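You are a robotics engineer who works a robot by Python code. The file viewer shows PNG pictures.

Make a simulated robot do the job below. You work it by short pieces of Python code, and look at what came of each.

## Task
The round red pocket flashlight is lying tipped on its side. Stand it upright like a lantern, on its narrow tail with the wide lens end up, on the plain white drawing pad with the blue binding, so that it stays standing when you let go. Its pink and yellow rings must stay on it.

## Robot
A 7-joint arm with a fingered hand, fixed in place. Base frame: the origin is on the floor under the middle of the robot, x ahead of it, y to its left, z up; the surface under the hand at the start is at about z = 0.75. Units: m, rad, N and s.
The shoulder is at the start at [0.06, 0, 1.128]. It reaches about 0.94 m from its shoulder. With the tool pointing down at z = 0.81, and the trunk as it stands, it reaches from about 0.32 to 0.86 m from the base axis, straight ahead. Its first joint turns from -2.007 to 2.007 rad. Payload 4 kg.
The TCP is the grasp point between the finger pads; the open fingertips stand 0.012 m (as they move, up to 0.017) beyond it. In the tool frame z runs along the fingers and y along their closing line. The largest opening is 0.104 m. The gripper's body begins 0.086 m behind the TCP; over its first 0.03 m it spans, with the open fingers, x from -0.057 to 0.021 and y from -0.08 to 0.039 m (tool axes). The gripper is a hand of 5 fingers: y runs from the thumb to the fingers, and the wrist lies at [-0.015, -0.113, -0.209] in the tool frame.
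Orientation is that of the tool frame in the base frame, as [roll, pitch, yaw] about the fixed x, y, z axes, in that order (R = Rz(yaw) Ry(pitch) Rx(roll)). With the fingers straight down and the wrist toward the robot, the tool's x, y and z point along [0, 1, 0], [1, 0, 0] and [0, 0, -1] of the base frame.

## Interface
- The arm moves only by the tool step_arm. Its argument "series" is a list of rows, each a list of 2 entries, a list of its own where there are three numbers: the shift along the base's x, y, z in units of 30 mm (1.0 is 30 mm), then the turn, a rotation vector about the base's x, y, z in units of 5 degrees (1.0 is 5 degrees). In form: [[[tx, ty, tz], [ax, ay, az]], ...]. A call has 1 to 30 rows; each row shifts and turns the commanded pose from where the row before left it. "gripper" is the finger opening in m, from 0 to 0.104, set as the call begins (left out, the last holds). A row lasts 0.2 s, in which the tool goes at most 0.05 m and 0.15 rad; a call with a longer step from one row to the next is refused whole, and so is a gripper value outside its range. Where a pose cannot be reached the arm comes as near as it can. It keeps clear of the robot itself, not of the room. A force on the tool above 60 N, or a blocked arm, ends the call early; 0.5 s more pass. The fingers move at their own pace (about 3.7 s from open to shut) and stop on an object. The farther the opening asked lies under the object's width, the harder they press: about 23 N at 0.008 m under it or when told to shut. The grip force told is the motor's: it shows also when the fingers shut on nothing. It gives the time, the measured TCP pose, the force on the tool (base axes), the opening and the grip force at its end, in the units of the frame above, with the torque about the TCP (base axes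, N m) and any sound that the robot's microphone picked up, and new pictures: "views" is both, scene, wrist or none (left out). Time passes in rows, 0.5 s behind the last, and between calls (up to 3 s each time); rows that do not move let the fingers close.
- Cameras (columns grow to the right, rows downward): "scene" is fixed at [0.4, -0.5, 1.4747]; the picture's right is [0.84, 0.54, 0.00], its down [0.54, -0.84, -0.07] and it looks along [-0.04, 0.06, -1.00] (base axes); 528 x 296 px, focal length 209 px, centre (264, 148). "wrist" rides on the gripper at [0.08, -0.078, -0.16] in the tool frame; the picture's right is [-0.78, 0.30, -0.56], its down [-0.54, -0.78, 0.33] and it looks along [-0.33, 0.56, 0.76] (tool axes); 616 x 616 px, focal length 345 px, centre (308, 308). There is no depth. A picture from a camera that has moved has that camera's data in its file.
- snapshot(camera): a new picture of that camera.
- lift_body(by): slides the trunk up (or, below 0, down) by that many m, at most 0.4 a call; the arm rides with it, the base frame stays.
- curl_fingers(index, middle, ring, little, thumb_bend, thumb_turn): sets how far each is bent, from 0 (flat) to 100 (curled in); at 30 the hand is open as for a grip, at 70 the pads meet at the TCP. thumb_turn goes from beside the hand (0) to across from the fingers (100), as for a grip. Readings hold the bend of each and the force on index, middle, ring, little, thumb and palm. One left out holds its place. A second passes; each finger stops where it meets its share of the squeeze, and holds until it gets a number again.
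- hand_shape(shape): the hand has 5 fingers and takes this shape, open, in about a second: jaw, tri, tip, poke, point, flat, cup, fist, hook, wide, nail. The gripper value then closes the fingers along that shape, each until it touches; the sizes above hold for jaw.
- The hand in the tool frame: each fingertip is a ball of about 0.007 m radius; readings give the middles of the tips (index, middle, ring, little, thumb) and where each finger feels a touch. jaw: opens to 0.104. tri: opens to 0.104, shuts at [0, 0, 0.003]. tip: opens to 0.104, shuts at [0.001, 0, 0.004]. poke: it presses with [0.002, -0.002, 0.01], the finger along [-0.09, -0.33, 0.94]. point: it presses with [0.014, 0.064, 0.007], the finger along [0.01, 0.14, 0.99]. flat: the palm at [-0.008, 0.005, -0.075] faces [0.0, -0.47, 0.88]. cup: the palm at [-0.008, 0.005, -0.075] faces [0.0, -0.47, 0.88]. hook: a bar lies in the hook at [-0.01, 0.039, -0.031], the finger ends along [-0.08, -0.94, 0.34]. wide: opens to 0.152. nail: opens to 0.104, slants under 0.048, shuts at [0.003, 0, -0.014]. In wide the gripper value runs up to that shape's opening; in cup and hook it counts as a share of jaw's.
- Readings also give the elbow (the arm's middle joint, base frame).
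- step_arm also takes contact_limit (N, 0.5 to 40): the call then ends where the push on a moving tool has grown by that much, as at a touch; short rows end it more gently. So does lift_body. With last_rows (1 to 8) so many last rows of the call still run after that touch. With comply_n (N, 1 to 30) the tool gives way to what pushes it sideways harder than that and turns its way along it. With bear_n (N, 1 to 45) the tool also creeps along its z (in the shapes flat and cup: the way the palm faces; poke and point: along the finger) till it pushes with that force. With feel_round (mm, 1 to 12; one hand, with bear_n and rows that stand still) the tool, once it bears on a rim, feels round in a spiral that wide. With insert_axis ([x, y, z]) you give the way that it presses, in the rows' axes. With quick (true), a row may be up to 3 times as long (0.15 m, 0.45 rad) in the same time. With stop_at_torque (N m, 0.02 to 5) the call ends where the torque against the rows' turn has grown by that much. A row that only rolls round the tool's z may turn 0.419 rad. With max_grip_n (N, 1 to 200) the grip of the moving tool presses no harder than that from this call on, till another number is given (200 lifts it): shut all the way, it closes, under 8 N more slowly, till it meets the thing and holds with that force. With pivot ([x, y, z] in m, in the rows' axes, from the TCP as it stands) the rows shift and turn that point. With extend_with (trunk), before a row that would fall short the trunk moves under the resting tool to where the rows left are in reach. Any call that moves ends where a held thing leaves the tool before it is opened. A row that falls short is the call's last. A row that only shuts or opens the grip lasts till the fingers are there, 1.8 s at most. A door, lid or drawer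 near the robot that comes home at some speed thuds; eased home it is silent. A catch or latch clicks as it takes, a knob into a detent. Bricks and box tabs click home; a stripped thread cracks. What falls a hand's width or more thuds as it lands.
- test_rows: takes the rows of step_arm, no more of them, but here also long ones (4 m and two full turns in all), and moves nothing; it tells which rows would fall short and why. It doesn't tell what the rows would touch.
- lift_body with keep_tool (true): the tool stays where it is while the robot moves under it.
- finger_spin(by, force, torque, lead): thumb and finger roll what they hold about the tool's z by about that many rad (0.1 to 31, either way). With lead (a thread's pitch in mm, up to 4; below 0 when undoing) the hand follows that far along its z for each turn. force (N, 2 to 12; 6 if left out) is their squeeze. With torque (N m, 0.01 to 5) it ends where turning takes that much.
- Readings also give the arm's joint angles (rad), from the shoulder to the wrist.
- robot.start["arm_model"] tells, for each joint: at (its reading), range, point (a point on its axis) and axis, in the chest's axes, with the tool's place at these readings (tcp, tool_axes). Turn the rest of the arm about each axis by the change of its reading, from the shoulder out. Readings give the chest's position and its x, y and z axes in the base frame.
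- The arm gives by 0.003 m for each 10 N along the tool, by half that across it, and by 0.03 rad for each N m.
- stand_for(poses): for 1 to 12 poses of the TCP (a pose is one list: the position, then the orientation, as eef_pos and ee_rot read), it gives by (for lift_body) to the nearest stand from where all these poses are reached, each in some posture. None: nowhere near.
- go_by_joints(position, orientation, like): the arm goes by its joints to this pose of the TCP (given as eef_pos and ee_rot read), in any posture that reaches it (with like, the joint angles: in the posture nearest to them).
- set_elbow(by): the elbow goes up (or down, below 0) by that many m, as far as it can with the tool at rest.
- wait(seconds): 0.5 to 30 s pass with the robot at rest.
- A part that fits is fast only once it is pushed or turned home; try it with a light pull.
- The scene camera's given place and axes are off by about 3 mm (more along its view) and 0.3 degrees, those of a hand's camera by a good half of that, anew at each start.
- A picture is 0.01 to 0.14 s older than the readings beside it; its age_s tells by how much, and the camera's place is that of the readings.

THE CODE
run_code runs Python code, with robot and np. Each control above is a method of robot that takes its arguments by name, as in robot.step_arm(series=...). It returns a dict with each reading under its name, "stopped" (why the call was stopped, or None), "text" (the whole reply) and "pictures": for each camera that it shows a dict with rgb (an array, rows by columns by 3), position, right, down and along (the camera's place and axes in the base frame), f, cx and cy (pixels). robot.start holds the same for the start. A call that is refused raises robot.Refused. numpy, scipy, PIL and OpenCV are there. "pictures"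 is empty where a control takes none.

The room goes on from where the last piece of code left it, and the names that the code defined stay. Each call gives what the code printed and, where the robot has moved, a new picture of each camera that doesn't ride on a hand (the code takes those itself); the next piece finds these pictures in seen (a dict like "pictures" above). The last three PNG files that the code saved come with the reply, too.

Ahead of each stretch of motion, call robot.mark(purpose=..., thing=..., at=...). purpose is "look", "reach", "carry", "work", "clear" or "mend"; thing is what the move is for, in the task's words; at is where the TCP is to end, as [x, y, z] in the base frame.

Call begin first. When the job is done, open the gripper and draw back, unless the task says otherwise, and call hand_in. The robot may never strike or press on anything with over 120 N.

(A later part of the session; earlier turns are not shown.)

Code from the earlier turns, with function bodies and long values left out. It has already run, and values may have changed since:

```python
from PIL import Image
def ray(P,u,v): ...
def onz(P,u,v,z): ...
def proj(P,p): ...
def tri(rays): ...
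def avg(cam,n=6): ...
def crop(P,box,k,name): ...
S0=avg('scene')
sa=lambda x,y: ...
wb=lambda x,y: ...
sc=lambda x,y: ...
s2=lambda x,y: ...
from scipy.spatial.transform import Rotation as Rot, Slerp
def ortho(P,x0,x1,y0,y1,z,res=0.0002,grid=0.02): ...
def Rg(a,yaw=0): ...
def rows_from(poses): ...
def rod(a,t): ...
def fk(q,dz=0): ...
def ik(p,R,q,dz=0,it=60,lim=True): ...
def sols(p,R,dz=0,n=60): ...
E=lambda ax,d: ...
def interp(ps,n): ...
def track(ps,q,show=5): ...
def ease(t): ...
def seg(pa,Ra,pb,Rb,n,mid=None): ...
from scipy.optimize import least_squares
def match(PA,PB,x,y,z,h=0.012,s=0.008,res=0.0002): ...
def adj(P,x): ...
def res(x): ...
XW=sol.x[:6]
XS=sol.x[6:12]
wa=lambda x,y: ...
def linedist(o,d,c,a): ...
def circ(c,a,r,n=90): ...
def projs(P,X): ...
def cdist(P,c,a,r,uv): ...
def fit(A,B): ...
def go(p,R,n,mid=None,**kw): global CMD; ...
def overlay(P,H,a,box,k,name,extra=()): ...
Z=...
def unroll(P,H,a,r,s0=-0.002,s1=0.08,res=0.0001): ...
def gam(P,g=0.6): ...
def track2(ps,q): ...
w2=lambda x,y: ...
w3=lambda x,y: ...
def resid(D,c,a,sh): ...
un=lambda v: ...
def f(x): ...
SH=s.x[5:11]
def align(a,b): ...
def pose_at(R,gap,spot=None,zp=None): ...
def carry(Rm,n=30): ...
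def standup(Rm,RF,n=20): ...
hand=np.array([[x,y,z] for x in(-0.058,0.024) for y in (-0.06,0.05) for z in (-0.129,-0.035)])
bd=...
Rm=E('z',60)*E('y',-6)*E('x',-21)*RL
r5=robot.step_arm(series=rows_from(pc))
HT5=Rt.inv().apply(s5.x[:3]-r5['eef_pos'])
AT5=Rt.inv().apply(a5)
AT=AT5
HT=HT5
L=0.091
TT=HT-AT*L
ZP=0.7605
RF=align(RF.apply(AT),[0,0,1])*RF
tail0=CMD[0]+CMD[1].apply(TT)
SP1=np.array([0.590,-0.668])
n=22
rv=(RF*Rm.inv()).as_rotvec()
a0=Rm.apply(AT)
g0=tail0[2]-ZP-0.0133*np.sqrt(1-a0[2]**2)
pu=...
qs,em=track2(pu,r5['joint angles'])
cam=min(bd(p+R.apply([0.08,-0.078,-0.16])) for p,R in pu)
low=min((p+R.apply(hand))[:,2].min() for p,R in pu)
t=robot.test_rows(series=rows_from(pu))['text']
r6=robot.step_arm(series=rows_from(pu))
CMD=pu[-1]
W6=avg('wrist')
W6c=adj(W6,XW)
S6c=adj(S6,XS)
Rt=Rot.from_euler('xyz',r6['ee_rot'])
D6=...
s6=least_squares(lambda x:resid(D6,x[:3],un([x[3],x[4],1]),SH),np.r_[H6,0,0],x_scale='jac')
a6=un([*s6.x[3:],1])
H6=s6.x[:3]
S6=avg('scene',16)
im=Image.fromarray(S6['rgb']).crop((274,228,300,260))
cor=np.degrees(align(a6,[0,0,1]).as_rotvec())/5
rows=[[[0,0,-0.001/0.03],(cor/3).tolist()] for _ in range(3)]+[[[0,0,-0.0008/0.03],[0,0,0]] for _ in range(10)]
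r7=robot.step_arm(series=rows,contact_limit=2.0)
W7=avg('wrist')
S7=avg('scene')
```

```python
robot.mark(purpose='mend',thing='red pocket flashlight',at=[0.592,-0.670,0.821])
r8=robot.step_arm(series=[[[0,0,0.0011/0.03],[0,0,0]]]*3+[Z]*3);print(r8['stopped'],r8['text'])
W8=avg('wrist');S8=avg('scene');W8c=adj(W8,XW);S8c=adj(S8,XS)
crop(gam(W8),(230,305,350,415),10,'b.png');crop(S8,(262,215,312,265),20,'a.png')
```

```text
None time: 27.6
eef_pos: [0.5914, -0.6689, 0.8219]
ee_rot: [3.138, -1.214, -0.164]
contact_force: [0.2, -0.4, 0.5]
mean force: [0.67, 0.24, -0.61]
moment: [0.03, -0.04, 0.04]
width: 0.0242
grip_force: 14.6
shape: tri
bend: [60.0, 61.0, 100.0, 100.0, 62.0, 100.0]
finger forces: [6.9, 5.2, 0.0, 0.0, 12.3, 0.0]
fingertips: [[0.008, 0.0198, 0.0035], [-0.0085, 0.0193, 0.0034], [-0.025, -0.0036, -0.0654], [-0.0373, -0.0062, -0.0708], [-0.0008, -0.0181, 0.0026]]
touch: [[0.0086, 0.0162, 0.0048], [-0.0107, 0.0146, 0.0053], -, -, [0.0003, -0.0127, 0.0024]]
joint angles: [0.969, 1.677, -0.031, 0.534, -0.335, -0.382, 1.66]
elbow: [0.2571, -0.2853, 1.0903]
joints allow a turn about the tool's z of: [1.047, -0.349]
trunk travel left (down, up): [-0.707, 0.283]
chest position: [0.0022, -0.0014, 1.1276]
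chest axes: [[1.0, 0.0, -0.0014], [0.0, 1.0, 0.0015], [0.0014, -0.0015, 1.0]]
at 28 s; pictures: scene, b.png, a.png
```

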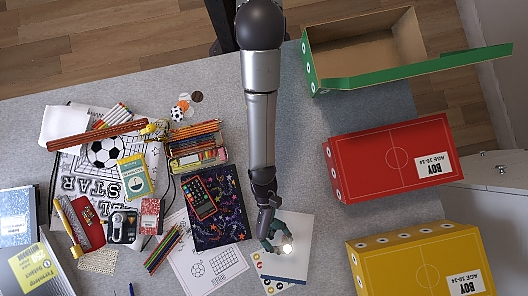

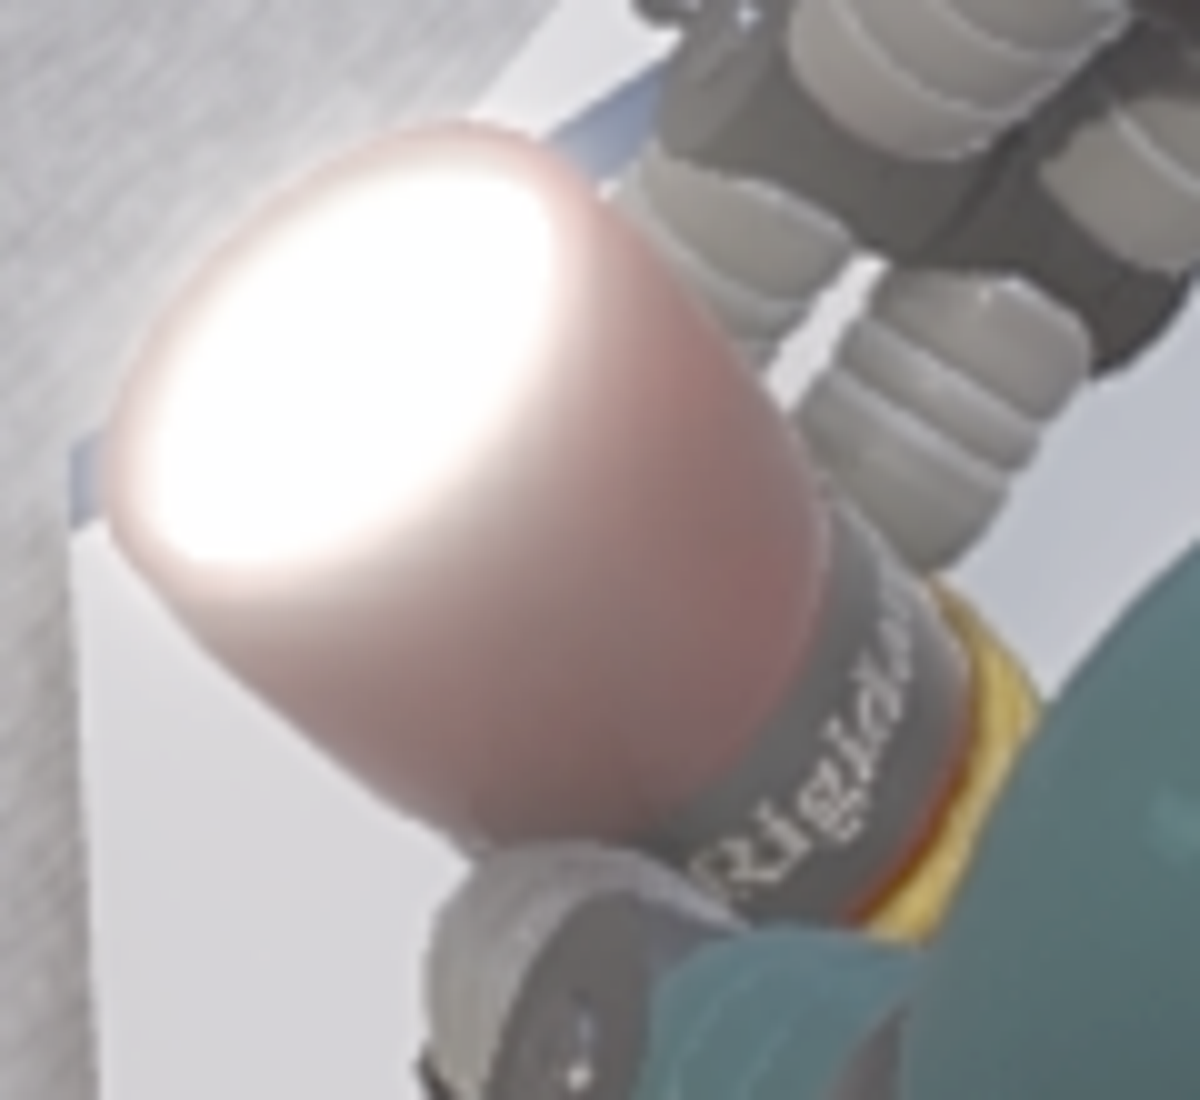

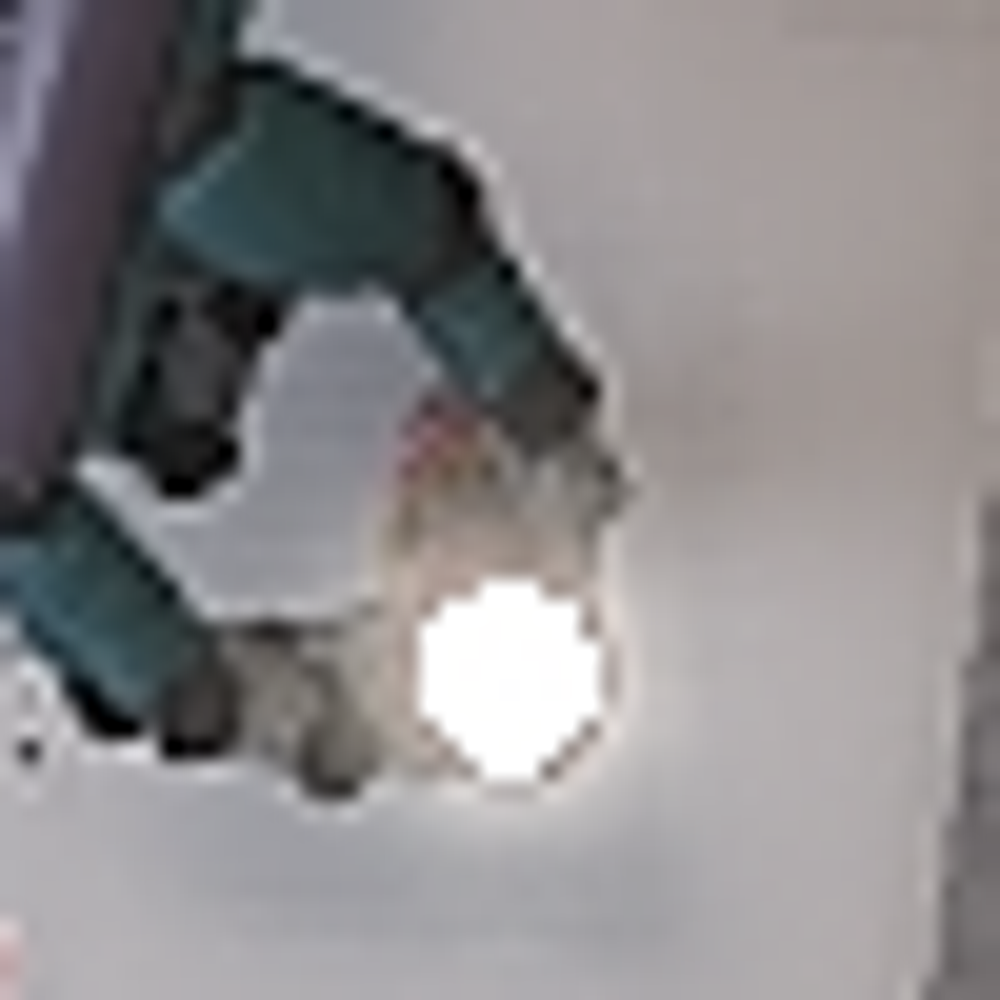

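```python
robot.mark(purpose='mend',thing='red pocket flashlight',at=[0.592,-0.670,0.8175])
r9=robot.step_arm(series=[[[0,0,-0.0008/0.03],[0,0,0]]]*8,contact_limit=2.2);print(r9['stopped'],r9['text'])
W9=avg('wrist');S9=avg('scene');W9c=adj(W9,XW);S9c=adj(S9,XS)
crop(gam(W9),(230,305,350,415),10,'b.png');crop(S9,(262,215,312,265),20,'a.png')
```

```text
stopped in row 7: the force on the tool changed by as much as was asked; the commanded pose now lies on the row's line, as far along as the tool got time: 29.6
eef_pos: [0.5919, -0.6704, 0.8189]
ee_rot: [3.138, -1.214, -0.164]
contact_force: [0.4, -0.3, 1.9]
moment: [-0.05, 0.0, 0.0]
width: 0.0242
grip_force: 14.1
shape: tri
bend: [60.0, 61.0, 100.0, 100.0, 62.0, 100.0]
finger forces: [7.0, 5.4, 0.0, 0.0, 12.2, 0.0]
fingertips: [[0.008, 0.0198, 0.0035], [-0.0085, 0.0193, 0.0034], [-0.025, -0.0036, -0.0654], [-0.0373, -0.0062, -0.0708], [-0.0008, -0.0181, 0.0026]]
touch: [[0.0079, 0.0156, 0.0039], [-0.0108, 0.0145, 0.0048], -, -, [0.0001, -0.0132, 0.003]]
joint angles: [0.97, 1.689, -0.03, 0.515, -0.342, -0.375, 1.665]
elbow: [0.2558, -0.2886, 1.0889]
joints allow a turn about the tool's z of: [0.873, -0.349]
trunk travel left (down, up): [-0.707, 0.283]
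chest position: [0.002, -0.0013, 1.1276]
chest axes: [[1.0, 0.0, -0.0013], [0.0, 1.0, 0.0014], [0.0013, -0.0014, 1.0]]
heard: click
stopped in row 7: the force on the tool changed by as much as was asked; the commanded pose now lies on the row's line, as far along as the tool got
at 30 s; pictures: scene, b.png, a.png
```

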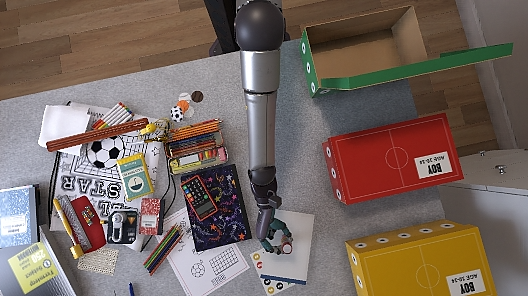

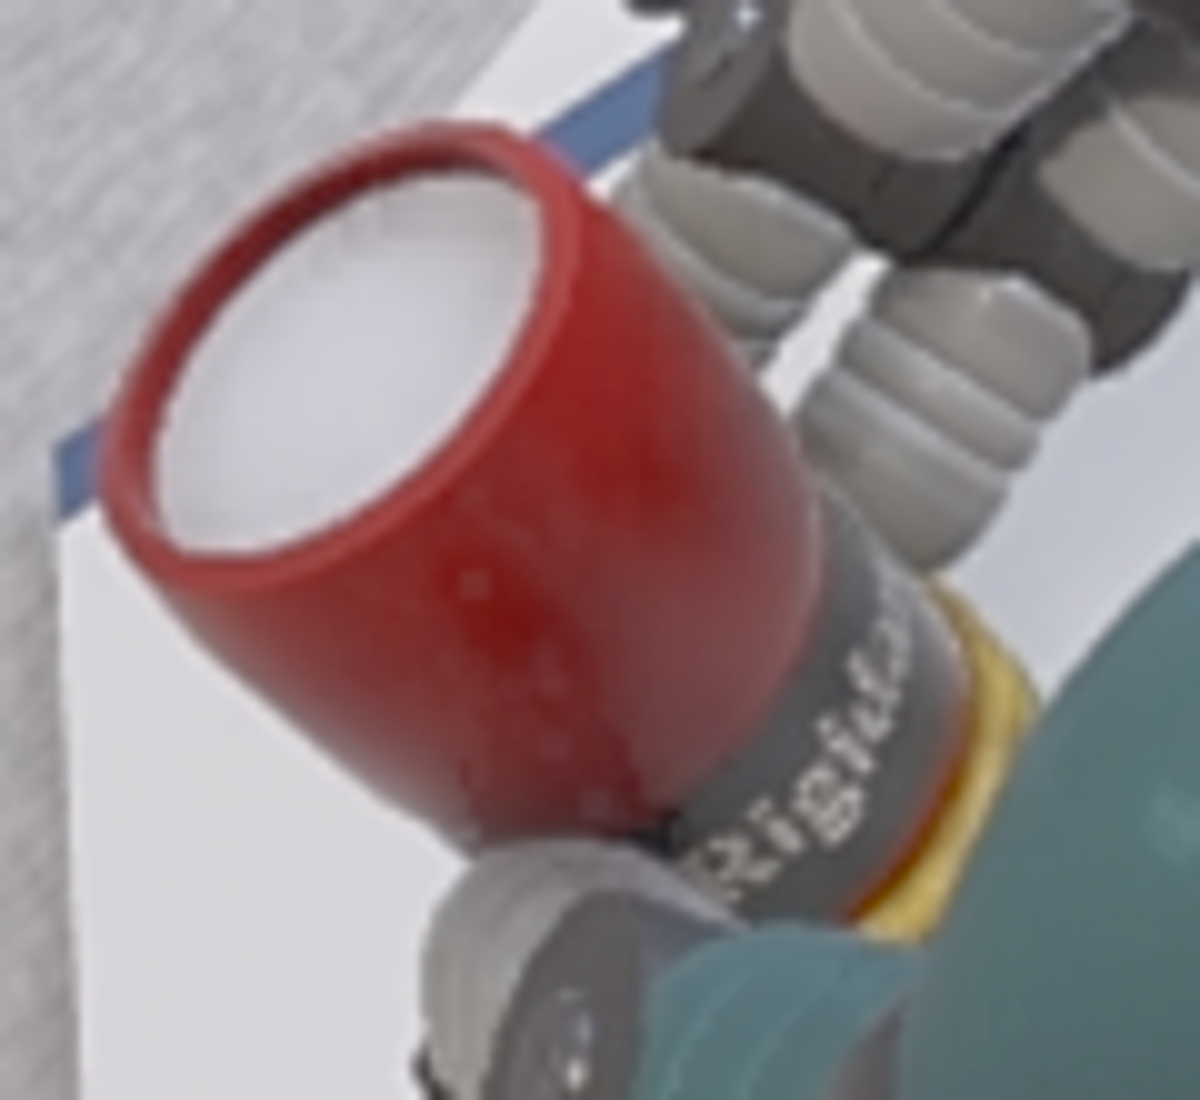

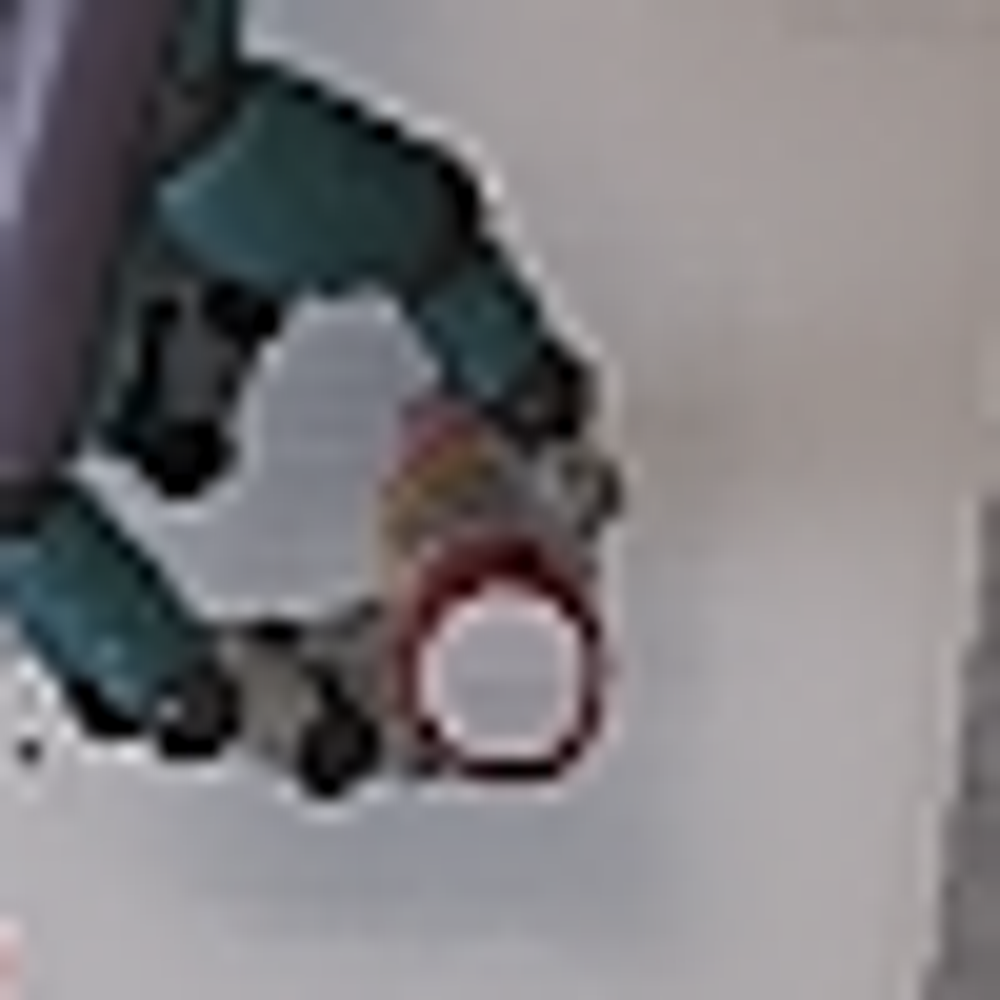

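```python
robot.mark(purpose='mend',thing='red pocket flashlight',at=[0.592,-0.670,0.820])
r10=robot.step_arm(series=[[[0,0,0.0005/0.03],[0,0,0]]]*2+[Z]*4);print(r10['stopped'],r10['text'])
W10=avg('wrist');W10c=adj(W10,XW)
crop(gam(W10),(230,305,350,415),10,'b.png')
Rt=Rot.from_euler('xyz',r10['ee_rot']);R6=Rot.from_euler('xyz',r6['ee_rot'])
a10=Rt.apply(R6.inv().apply(a6));H10=np.array(r10['eef_pos'])+Rt.apply(R6.inv().apply(H6-r6['eef_pos']));print(a10,H10)
overlay(W10c,H10,a10,(230,305,380,455),8,'a.png')
```

```text
None time: 30.8
eef_pos: [0.592, -0.6704, 0.8191]
ee_rot: [3.138, -1.214, -0.164]
contact_force: [0.0, 0.7, 1.1]
mean force: [0.09, -0.13, 1.37]
moment: [0.03, 0.0, 0.0]
width: 0.0242
grip_force: 13.9
shape: tri
bend: [60.0, 61.0, 100.0, 100.0, 62.0, 100.0]
finger forces: [7.0, 5.2, 0.0, 0.0, 12.2, 0.0]
fingertips: [[0.008, 0.0198, 0.0035], [-0.0085, 0.0193, 0.0034], [-0.025, -0.0036, -0.0654], [-0.0373, -0.0062, -0.0708], [-0.0008, -0.0181, 0.0026]]
touch: [[0.0078, 0.0164, 0.0041], [-0.0109, 0.0145, 0.0051], -, -, [-0.0002, -0.0131, 0.0035]]
joint angles: [0.97, 1.688, -0.03, 0.515, -0.342, -0.375, 1.665]
elbow: [0.2558, -0.2886, 1.0889]
joints allow a turn about the tool's z of: [0.873, -0.349]
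trunk travel left (down, up): [-0.707, 0.283]
chest position: [0.0021, -0.0013, 1.1276]
chest axes: [[1.0, 0.0, -0.0013], [0.0, 1.0, 0.0014], [0.0013, -0.0014, 1.0]]
[0.0023 0.0023 1.    ] [ 0.5946 -0.6699  0.8508]
at 31 s; pictures: scene, b.png, a.png
```

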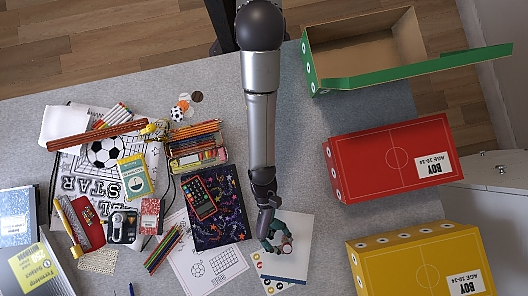

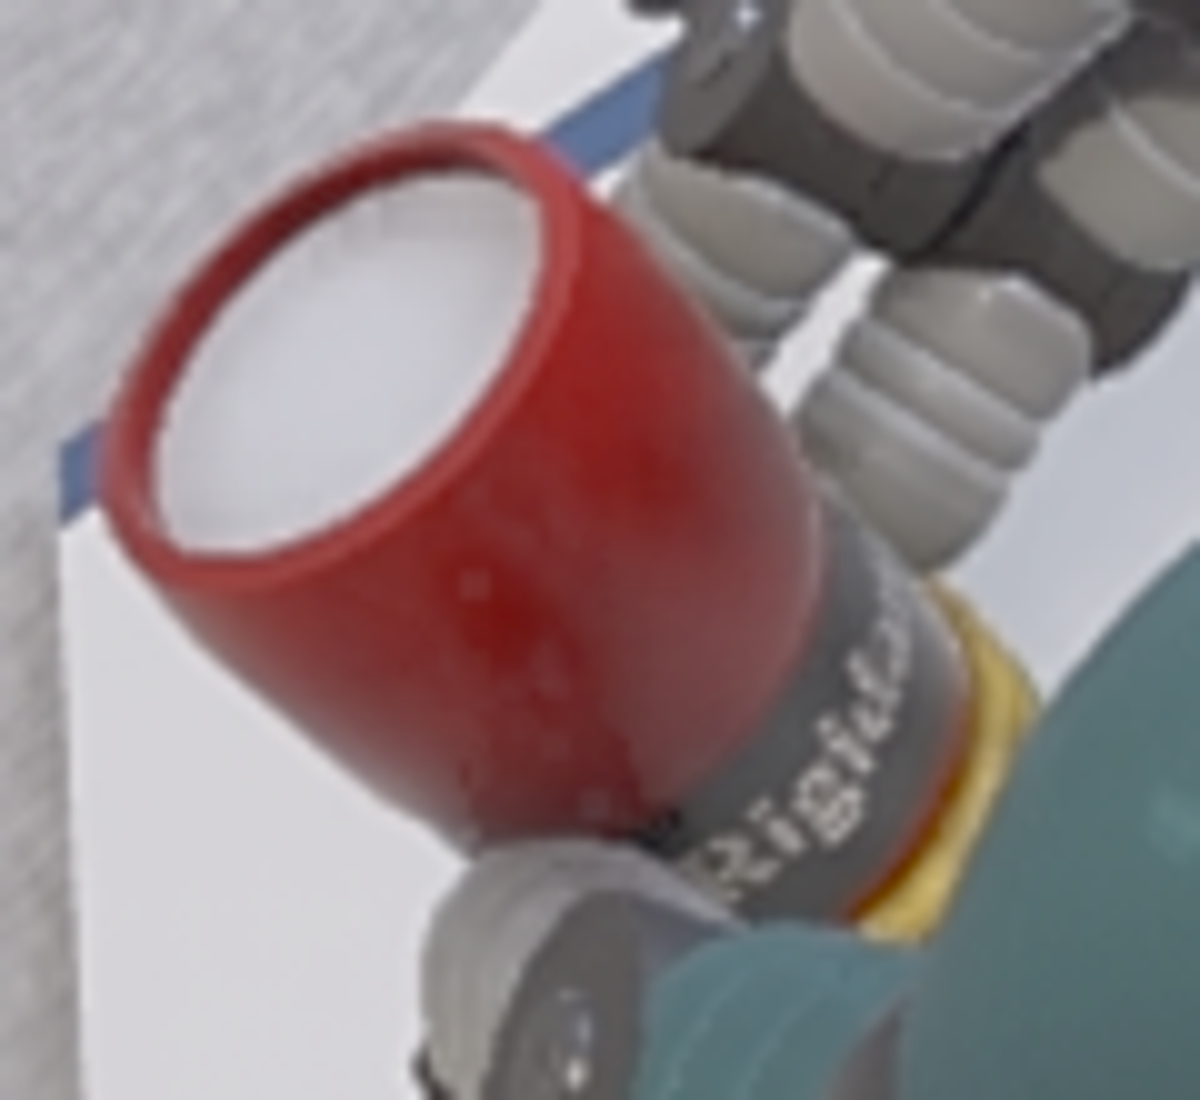

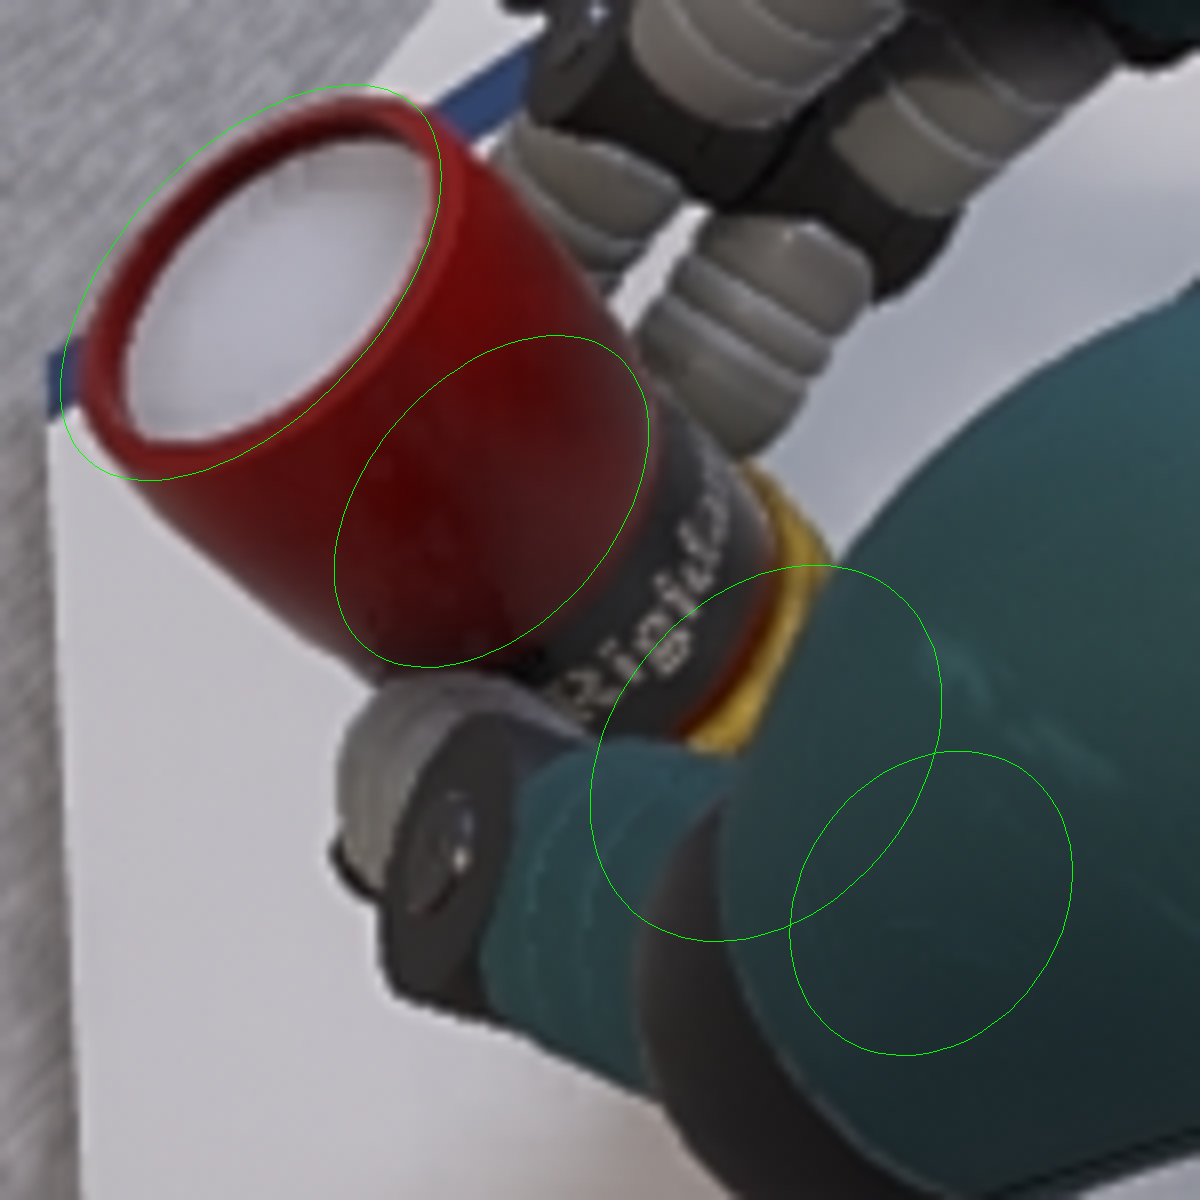

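```python
r11=robot.step_arm(series=[[[0,0,0.0008/0.03],[0,0,0]]]+[Z]*3);print(r11['eef_pos'],r11['contact_force'],r11.get('mean force'),r11.get('heard'))
robot.mark(purpose='clear',thing='red pocket flashlight',at=[0.592,-0.670,0.820])
r12=robot.step_arm(series=[Z]*3,gripper=0.056);print(r12['stopped'],r12['text'])
W12=avg('wrist');S12=avg('scene');W12c=adj(W12,XW)
crop(gam(W12),(200,260,420,480),5,'b.png');crop(S12,(262,215,312,265),20,'a.png')
```

```text
[0.5924, -0.6699, 0.8194] [-0.1, 0.8, 0.7] [-0.42, -0.19, 0.61] None
None time: 33.4
eef_pos: [0.5924, -0.6699, 0.8193]
ee_rot: [3.138, -1.214, -0.164]
contact_force: [0.2, 0.2, 0.4]
mean force: [-0.23, -0.08, 0.23]
moment: [-0.02, 0.01, -0.02]
width: 0.0567
grip_force: 0.0
shape: tri
bend: [48.0, 48.0, 95.0, 97.0, 48.0, 100.0]
finger forces: [0.1, 0.1, 0.1, 0.0, 0.1, 0.1]
fingertips: [[0.0079, 0.0353, 0.004], [-0.0088, 0.0347, 0.0042], [-0.0244, -0.0073, -0.0551], [-0.0366, -0.0078, -0.0619], [-0.0007, -0.0357, 0.0032]]
joint angles: [0.97, 1.688, -0.03, 0.517, -0.344, -0.375, 1.665]
elbow: [0.2557, -0.2874, 1.0893]
joints allow a turn about the tool's z of: [0.873, -0.349]
trunk travel left (down, up): [-0.707, 0.283]
chest position: [0.0022, -0.0014, 1.1276]
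chest axes: [[1.0, 0.0, -0.0014], [0.0, 1.0, 0.0015], [0.0014, -0.0015, 1.0]]
at 33 s; pictures: scene, b.png, a.png
```

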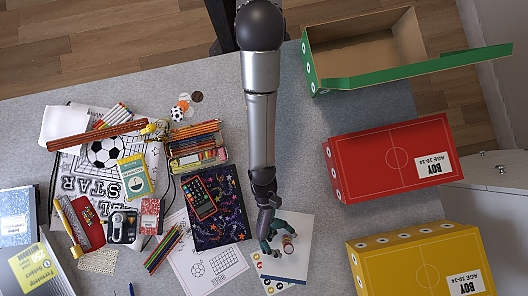

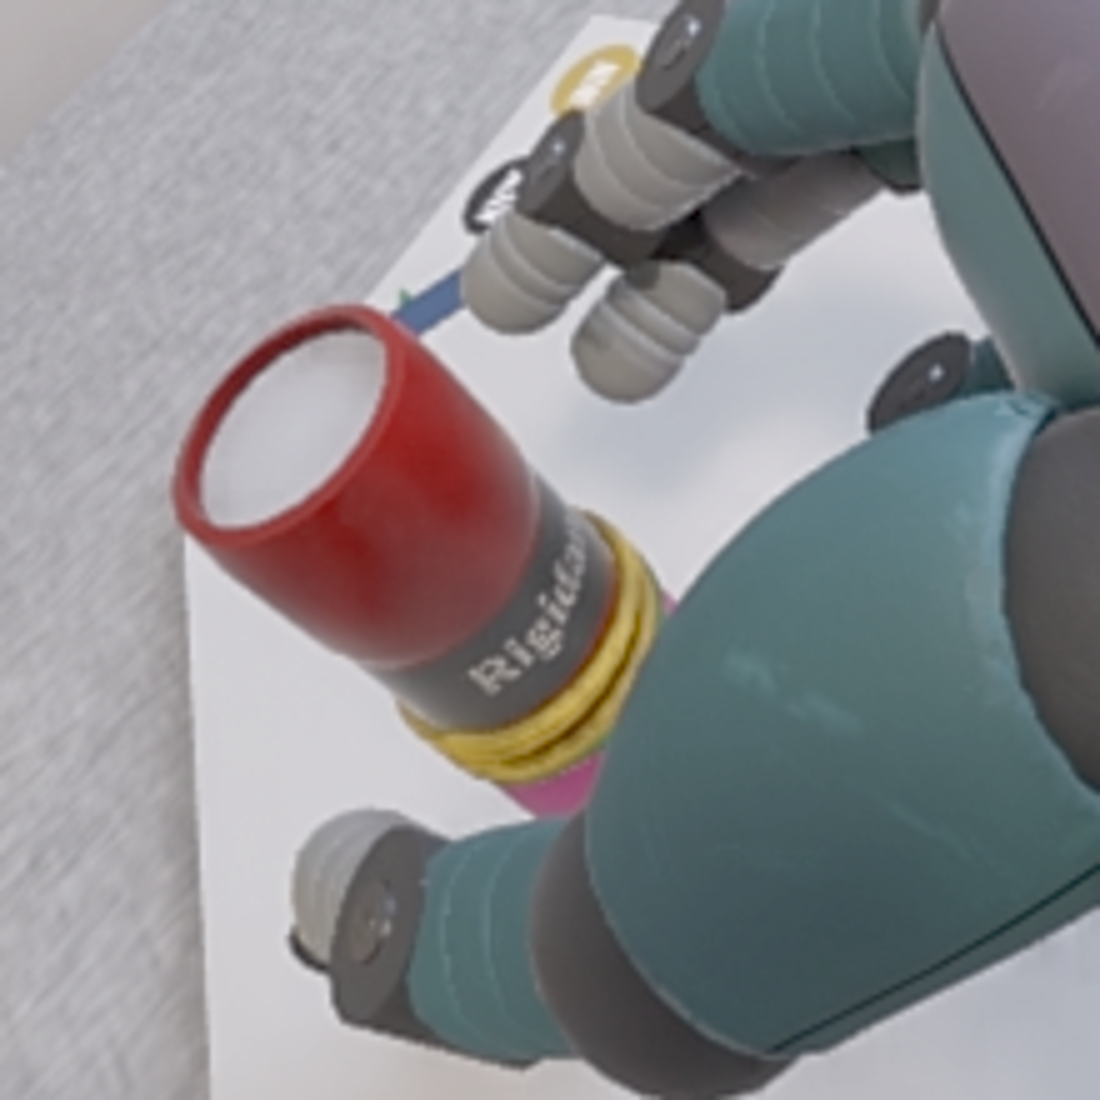

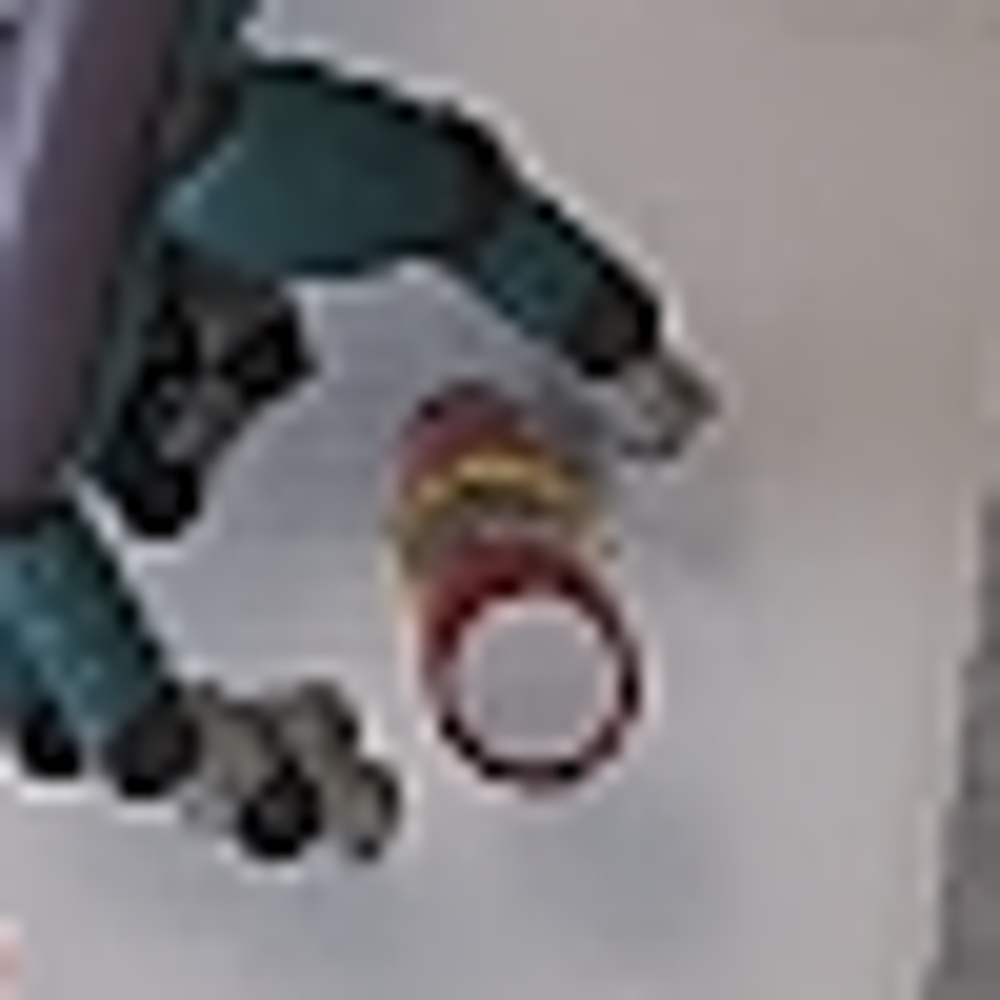

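```python
Rt=Rot.from_euler('xyz',r12['ee_rot']);p=np.array(r12['eef_pos']);CMD=(p,Rt);zt=Rt.apply([0,0,1])
end=p-0.11*zt+[0,0.01,0.05];mid=p-0.08*zt
ps=seg(p,Rt,end,Rt,12,mid);qs,em=track2(ps,r12['joint angles']);print(em,qs[-1],fk(qs[-1])[2][[3,5]])
t=robot.test_rows(series=rows_from(ps))['text'];print(t);assert t.startswith('every')
robot.mark(purpose='clear',thing='red pocket flashlight',at=end.round(4).tolist())
r13=go(end,Rt,12,mid,gripper=0.10)
W13=avg('wrist');S13=avg('scene');W13c=adj(W13,XW)
Image.fromarray(W13['rgb']).resize((1232,1232),Image.LANCZOS).save('w.png')
Image.fromarray(np.vstack([S0['rgb'][80:],S13['rgb'][80:]])).resize((1584,1296),Image.LANCZOS).save('a.png')
c=proj(W13c,[0.597,-0.669,0.805]).astype(int);overlay(W13c,np.array([0.5975,-0.669,0.851]),np.array([0,0,1.]),(c[0]-90,c[1]-80,c[0]+90,c[1]+80),6,'b.png')
```

```text
7.5305083809924495e-06 [ 1.0704  1.26   -0.0527  1.1894 -0.4188 -0.642   1.673 ] [[ 0.2189 -0.2928  1.2354]
 [ 0.3112 -0.4972  0.9666]]
every row is in reach
fingertips at the last pose, as now bent (base frame): [[0.49, -0.678, 0.915], [0.485, -0.677, 0.899], [0.432, -0.625, 0.905], [0.422, -0.622, 0.896], [0.499, -0.607, 0.908]]
stopped: None
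time: 36.3
eef_pos: [0.4891, -0.6419, 0.909]
ee_rot: [3.138, -1.214, -0.166]
contact_force: [-0.4, 0.5, 0.2]
moment: [0.02, 0.02, -0.01]
width: 0.0978
grip_force: 0.1
shape: tri
bend: [33.0, 32.0, 95.0, 96.0, 31.0, 98.0]
finger forces: [0.0, 0.1, 0.0, 0.0, 0.0, 0.0]
fingertips: [[0.0083, 0.052, 0.0058], [-0.0098, 0.0572, 0.0043], [-0.0244, -0.0073, -0.0551], [-0.0353, -0.0068, -0.0612], [-0.0001, -0.0582, 0.0017]]
joint angles: [1.08, 1.246, -0.037, 1.208, -0.415, -0.646, 1.655]
elbow: [0.2132, -0.2934, 1.2371]
joints allow a turn about the tool's z of: [1.92, -1.571]
trunk travel left (down, up): [-0.707, 0.283]
chest position: [0.0018, -0.0013, 1.1276]
chest axes: [[1.0, 0.0, -0.001], [0.0, 1.0, 0.0014], [0.001, -0.0014, 1.0]]
at 36 s; pictures: scene, w.png, a.png, b.png
```

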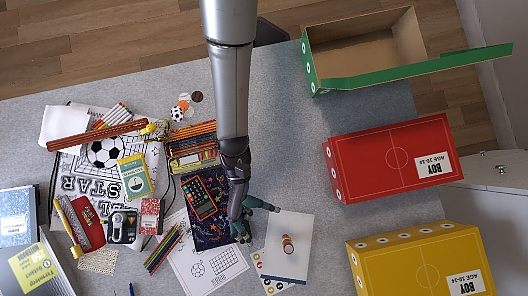

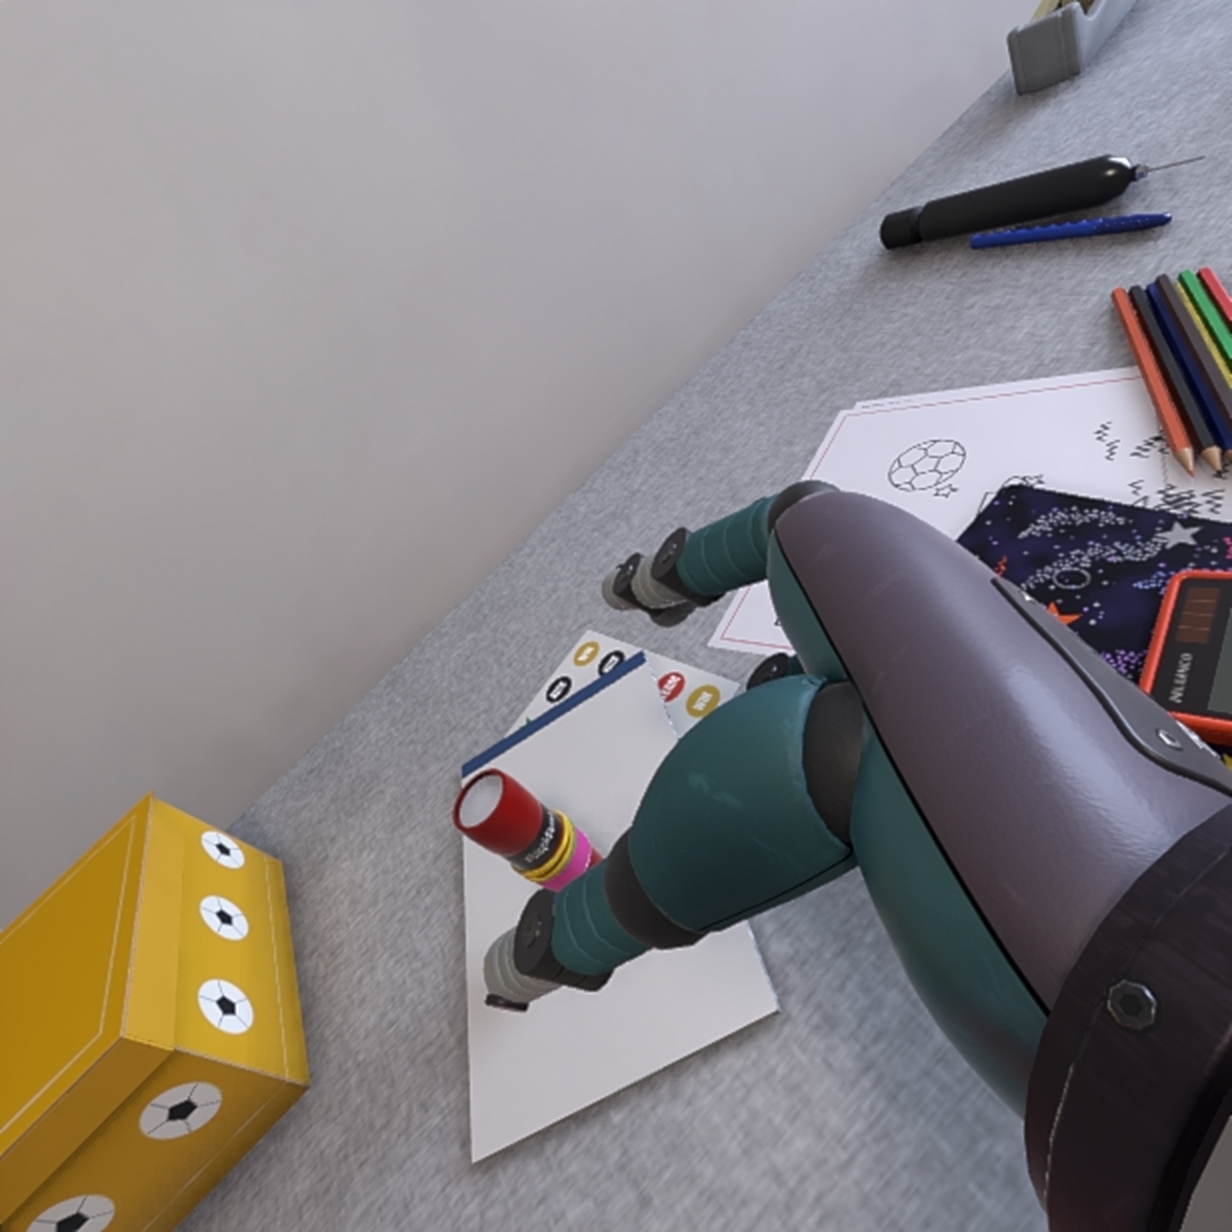

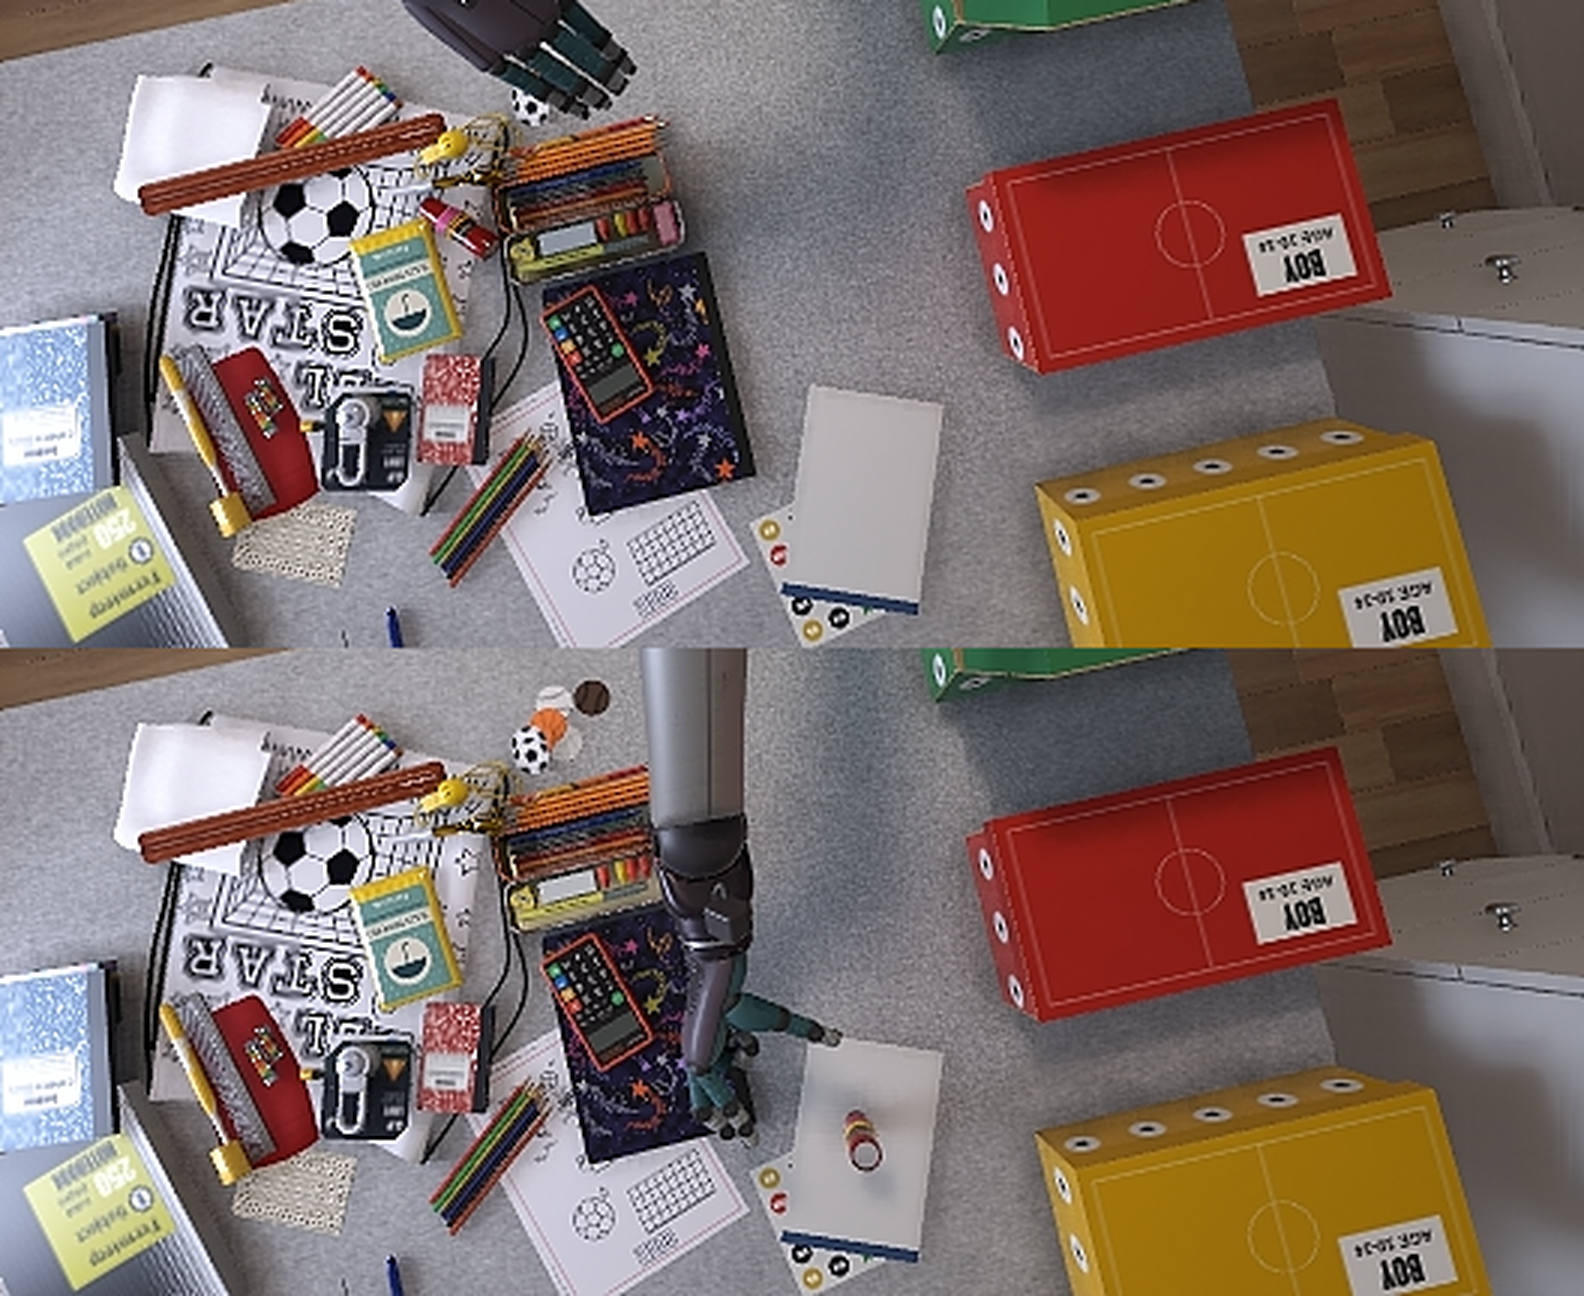

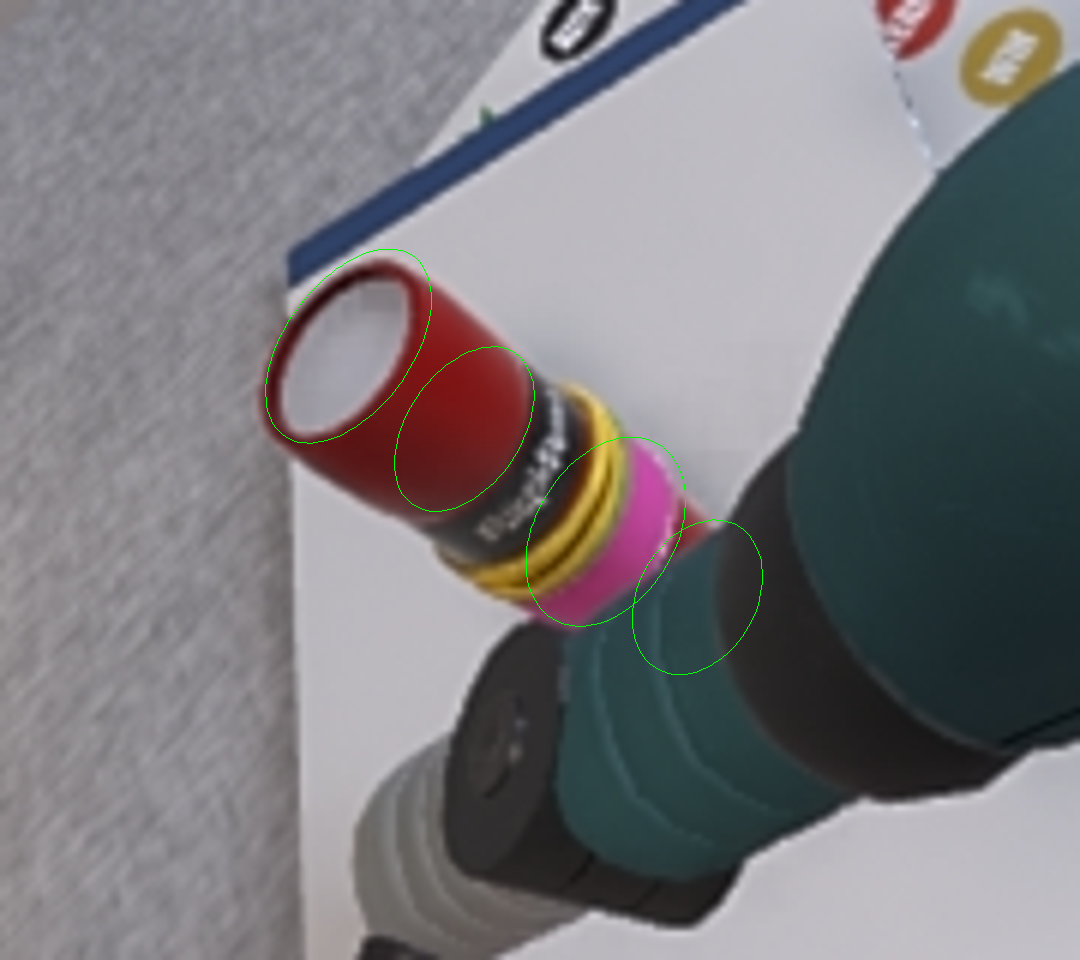

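Request:
hand_in()

```text
Handed in.
```

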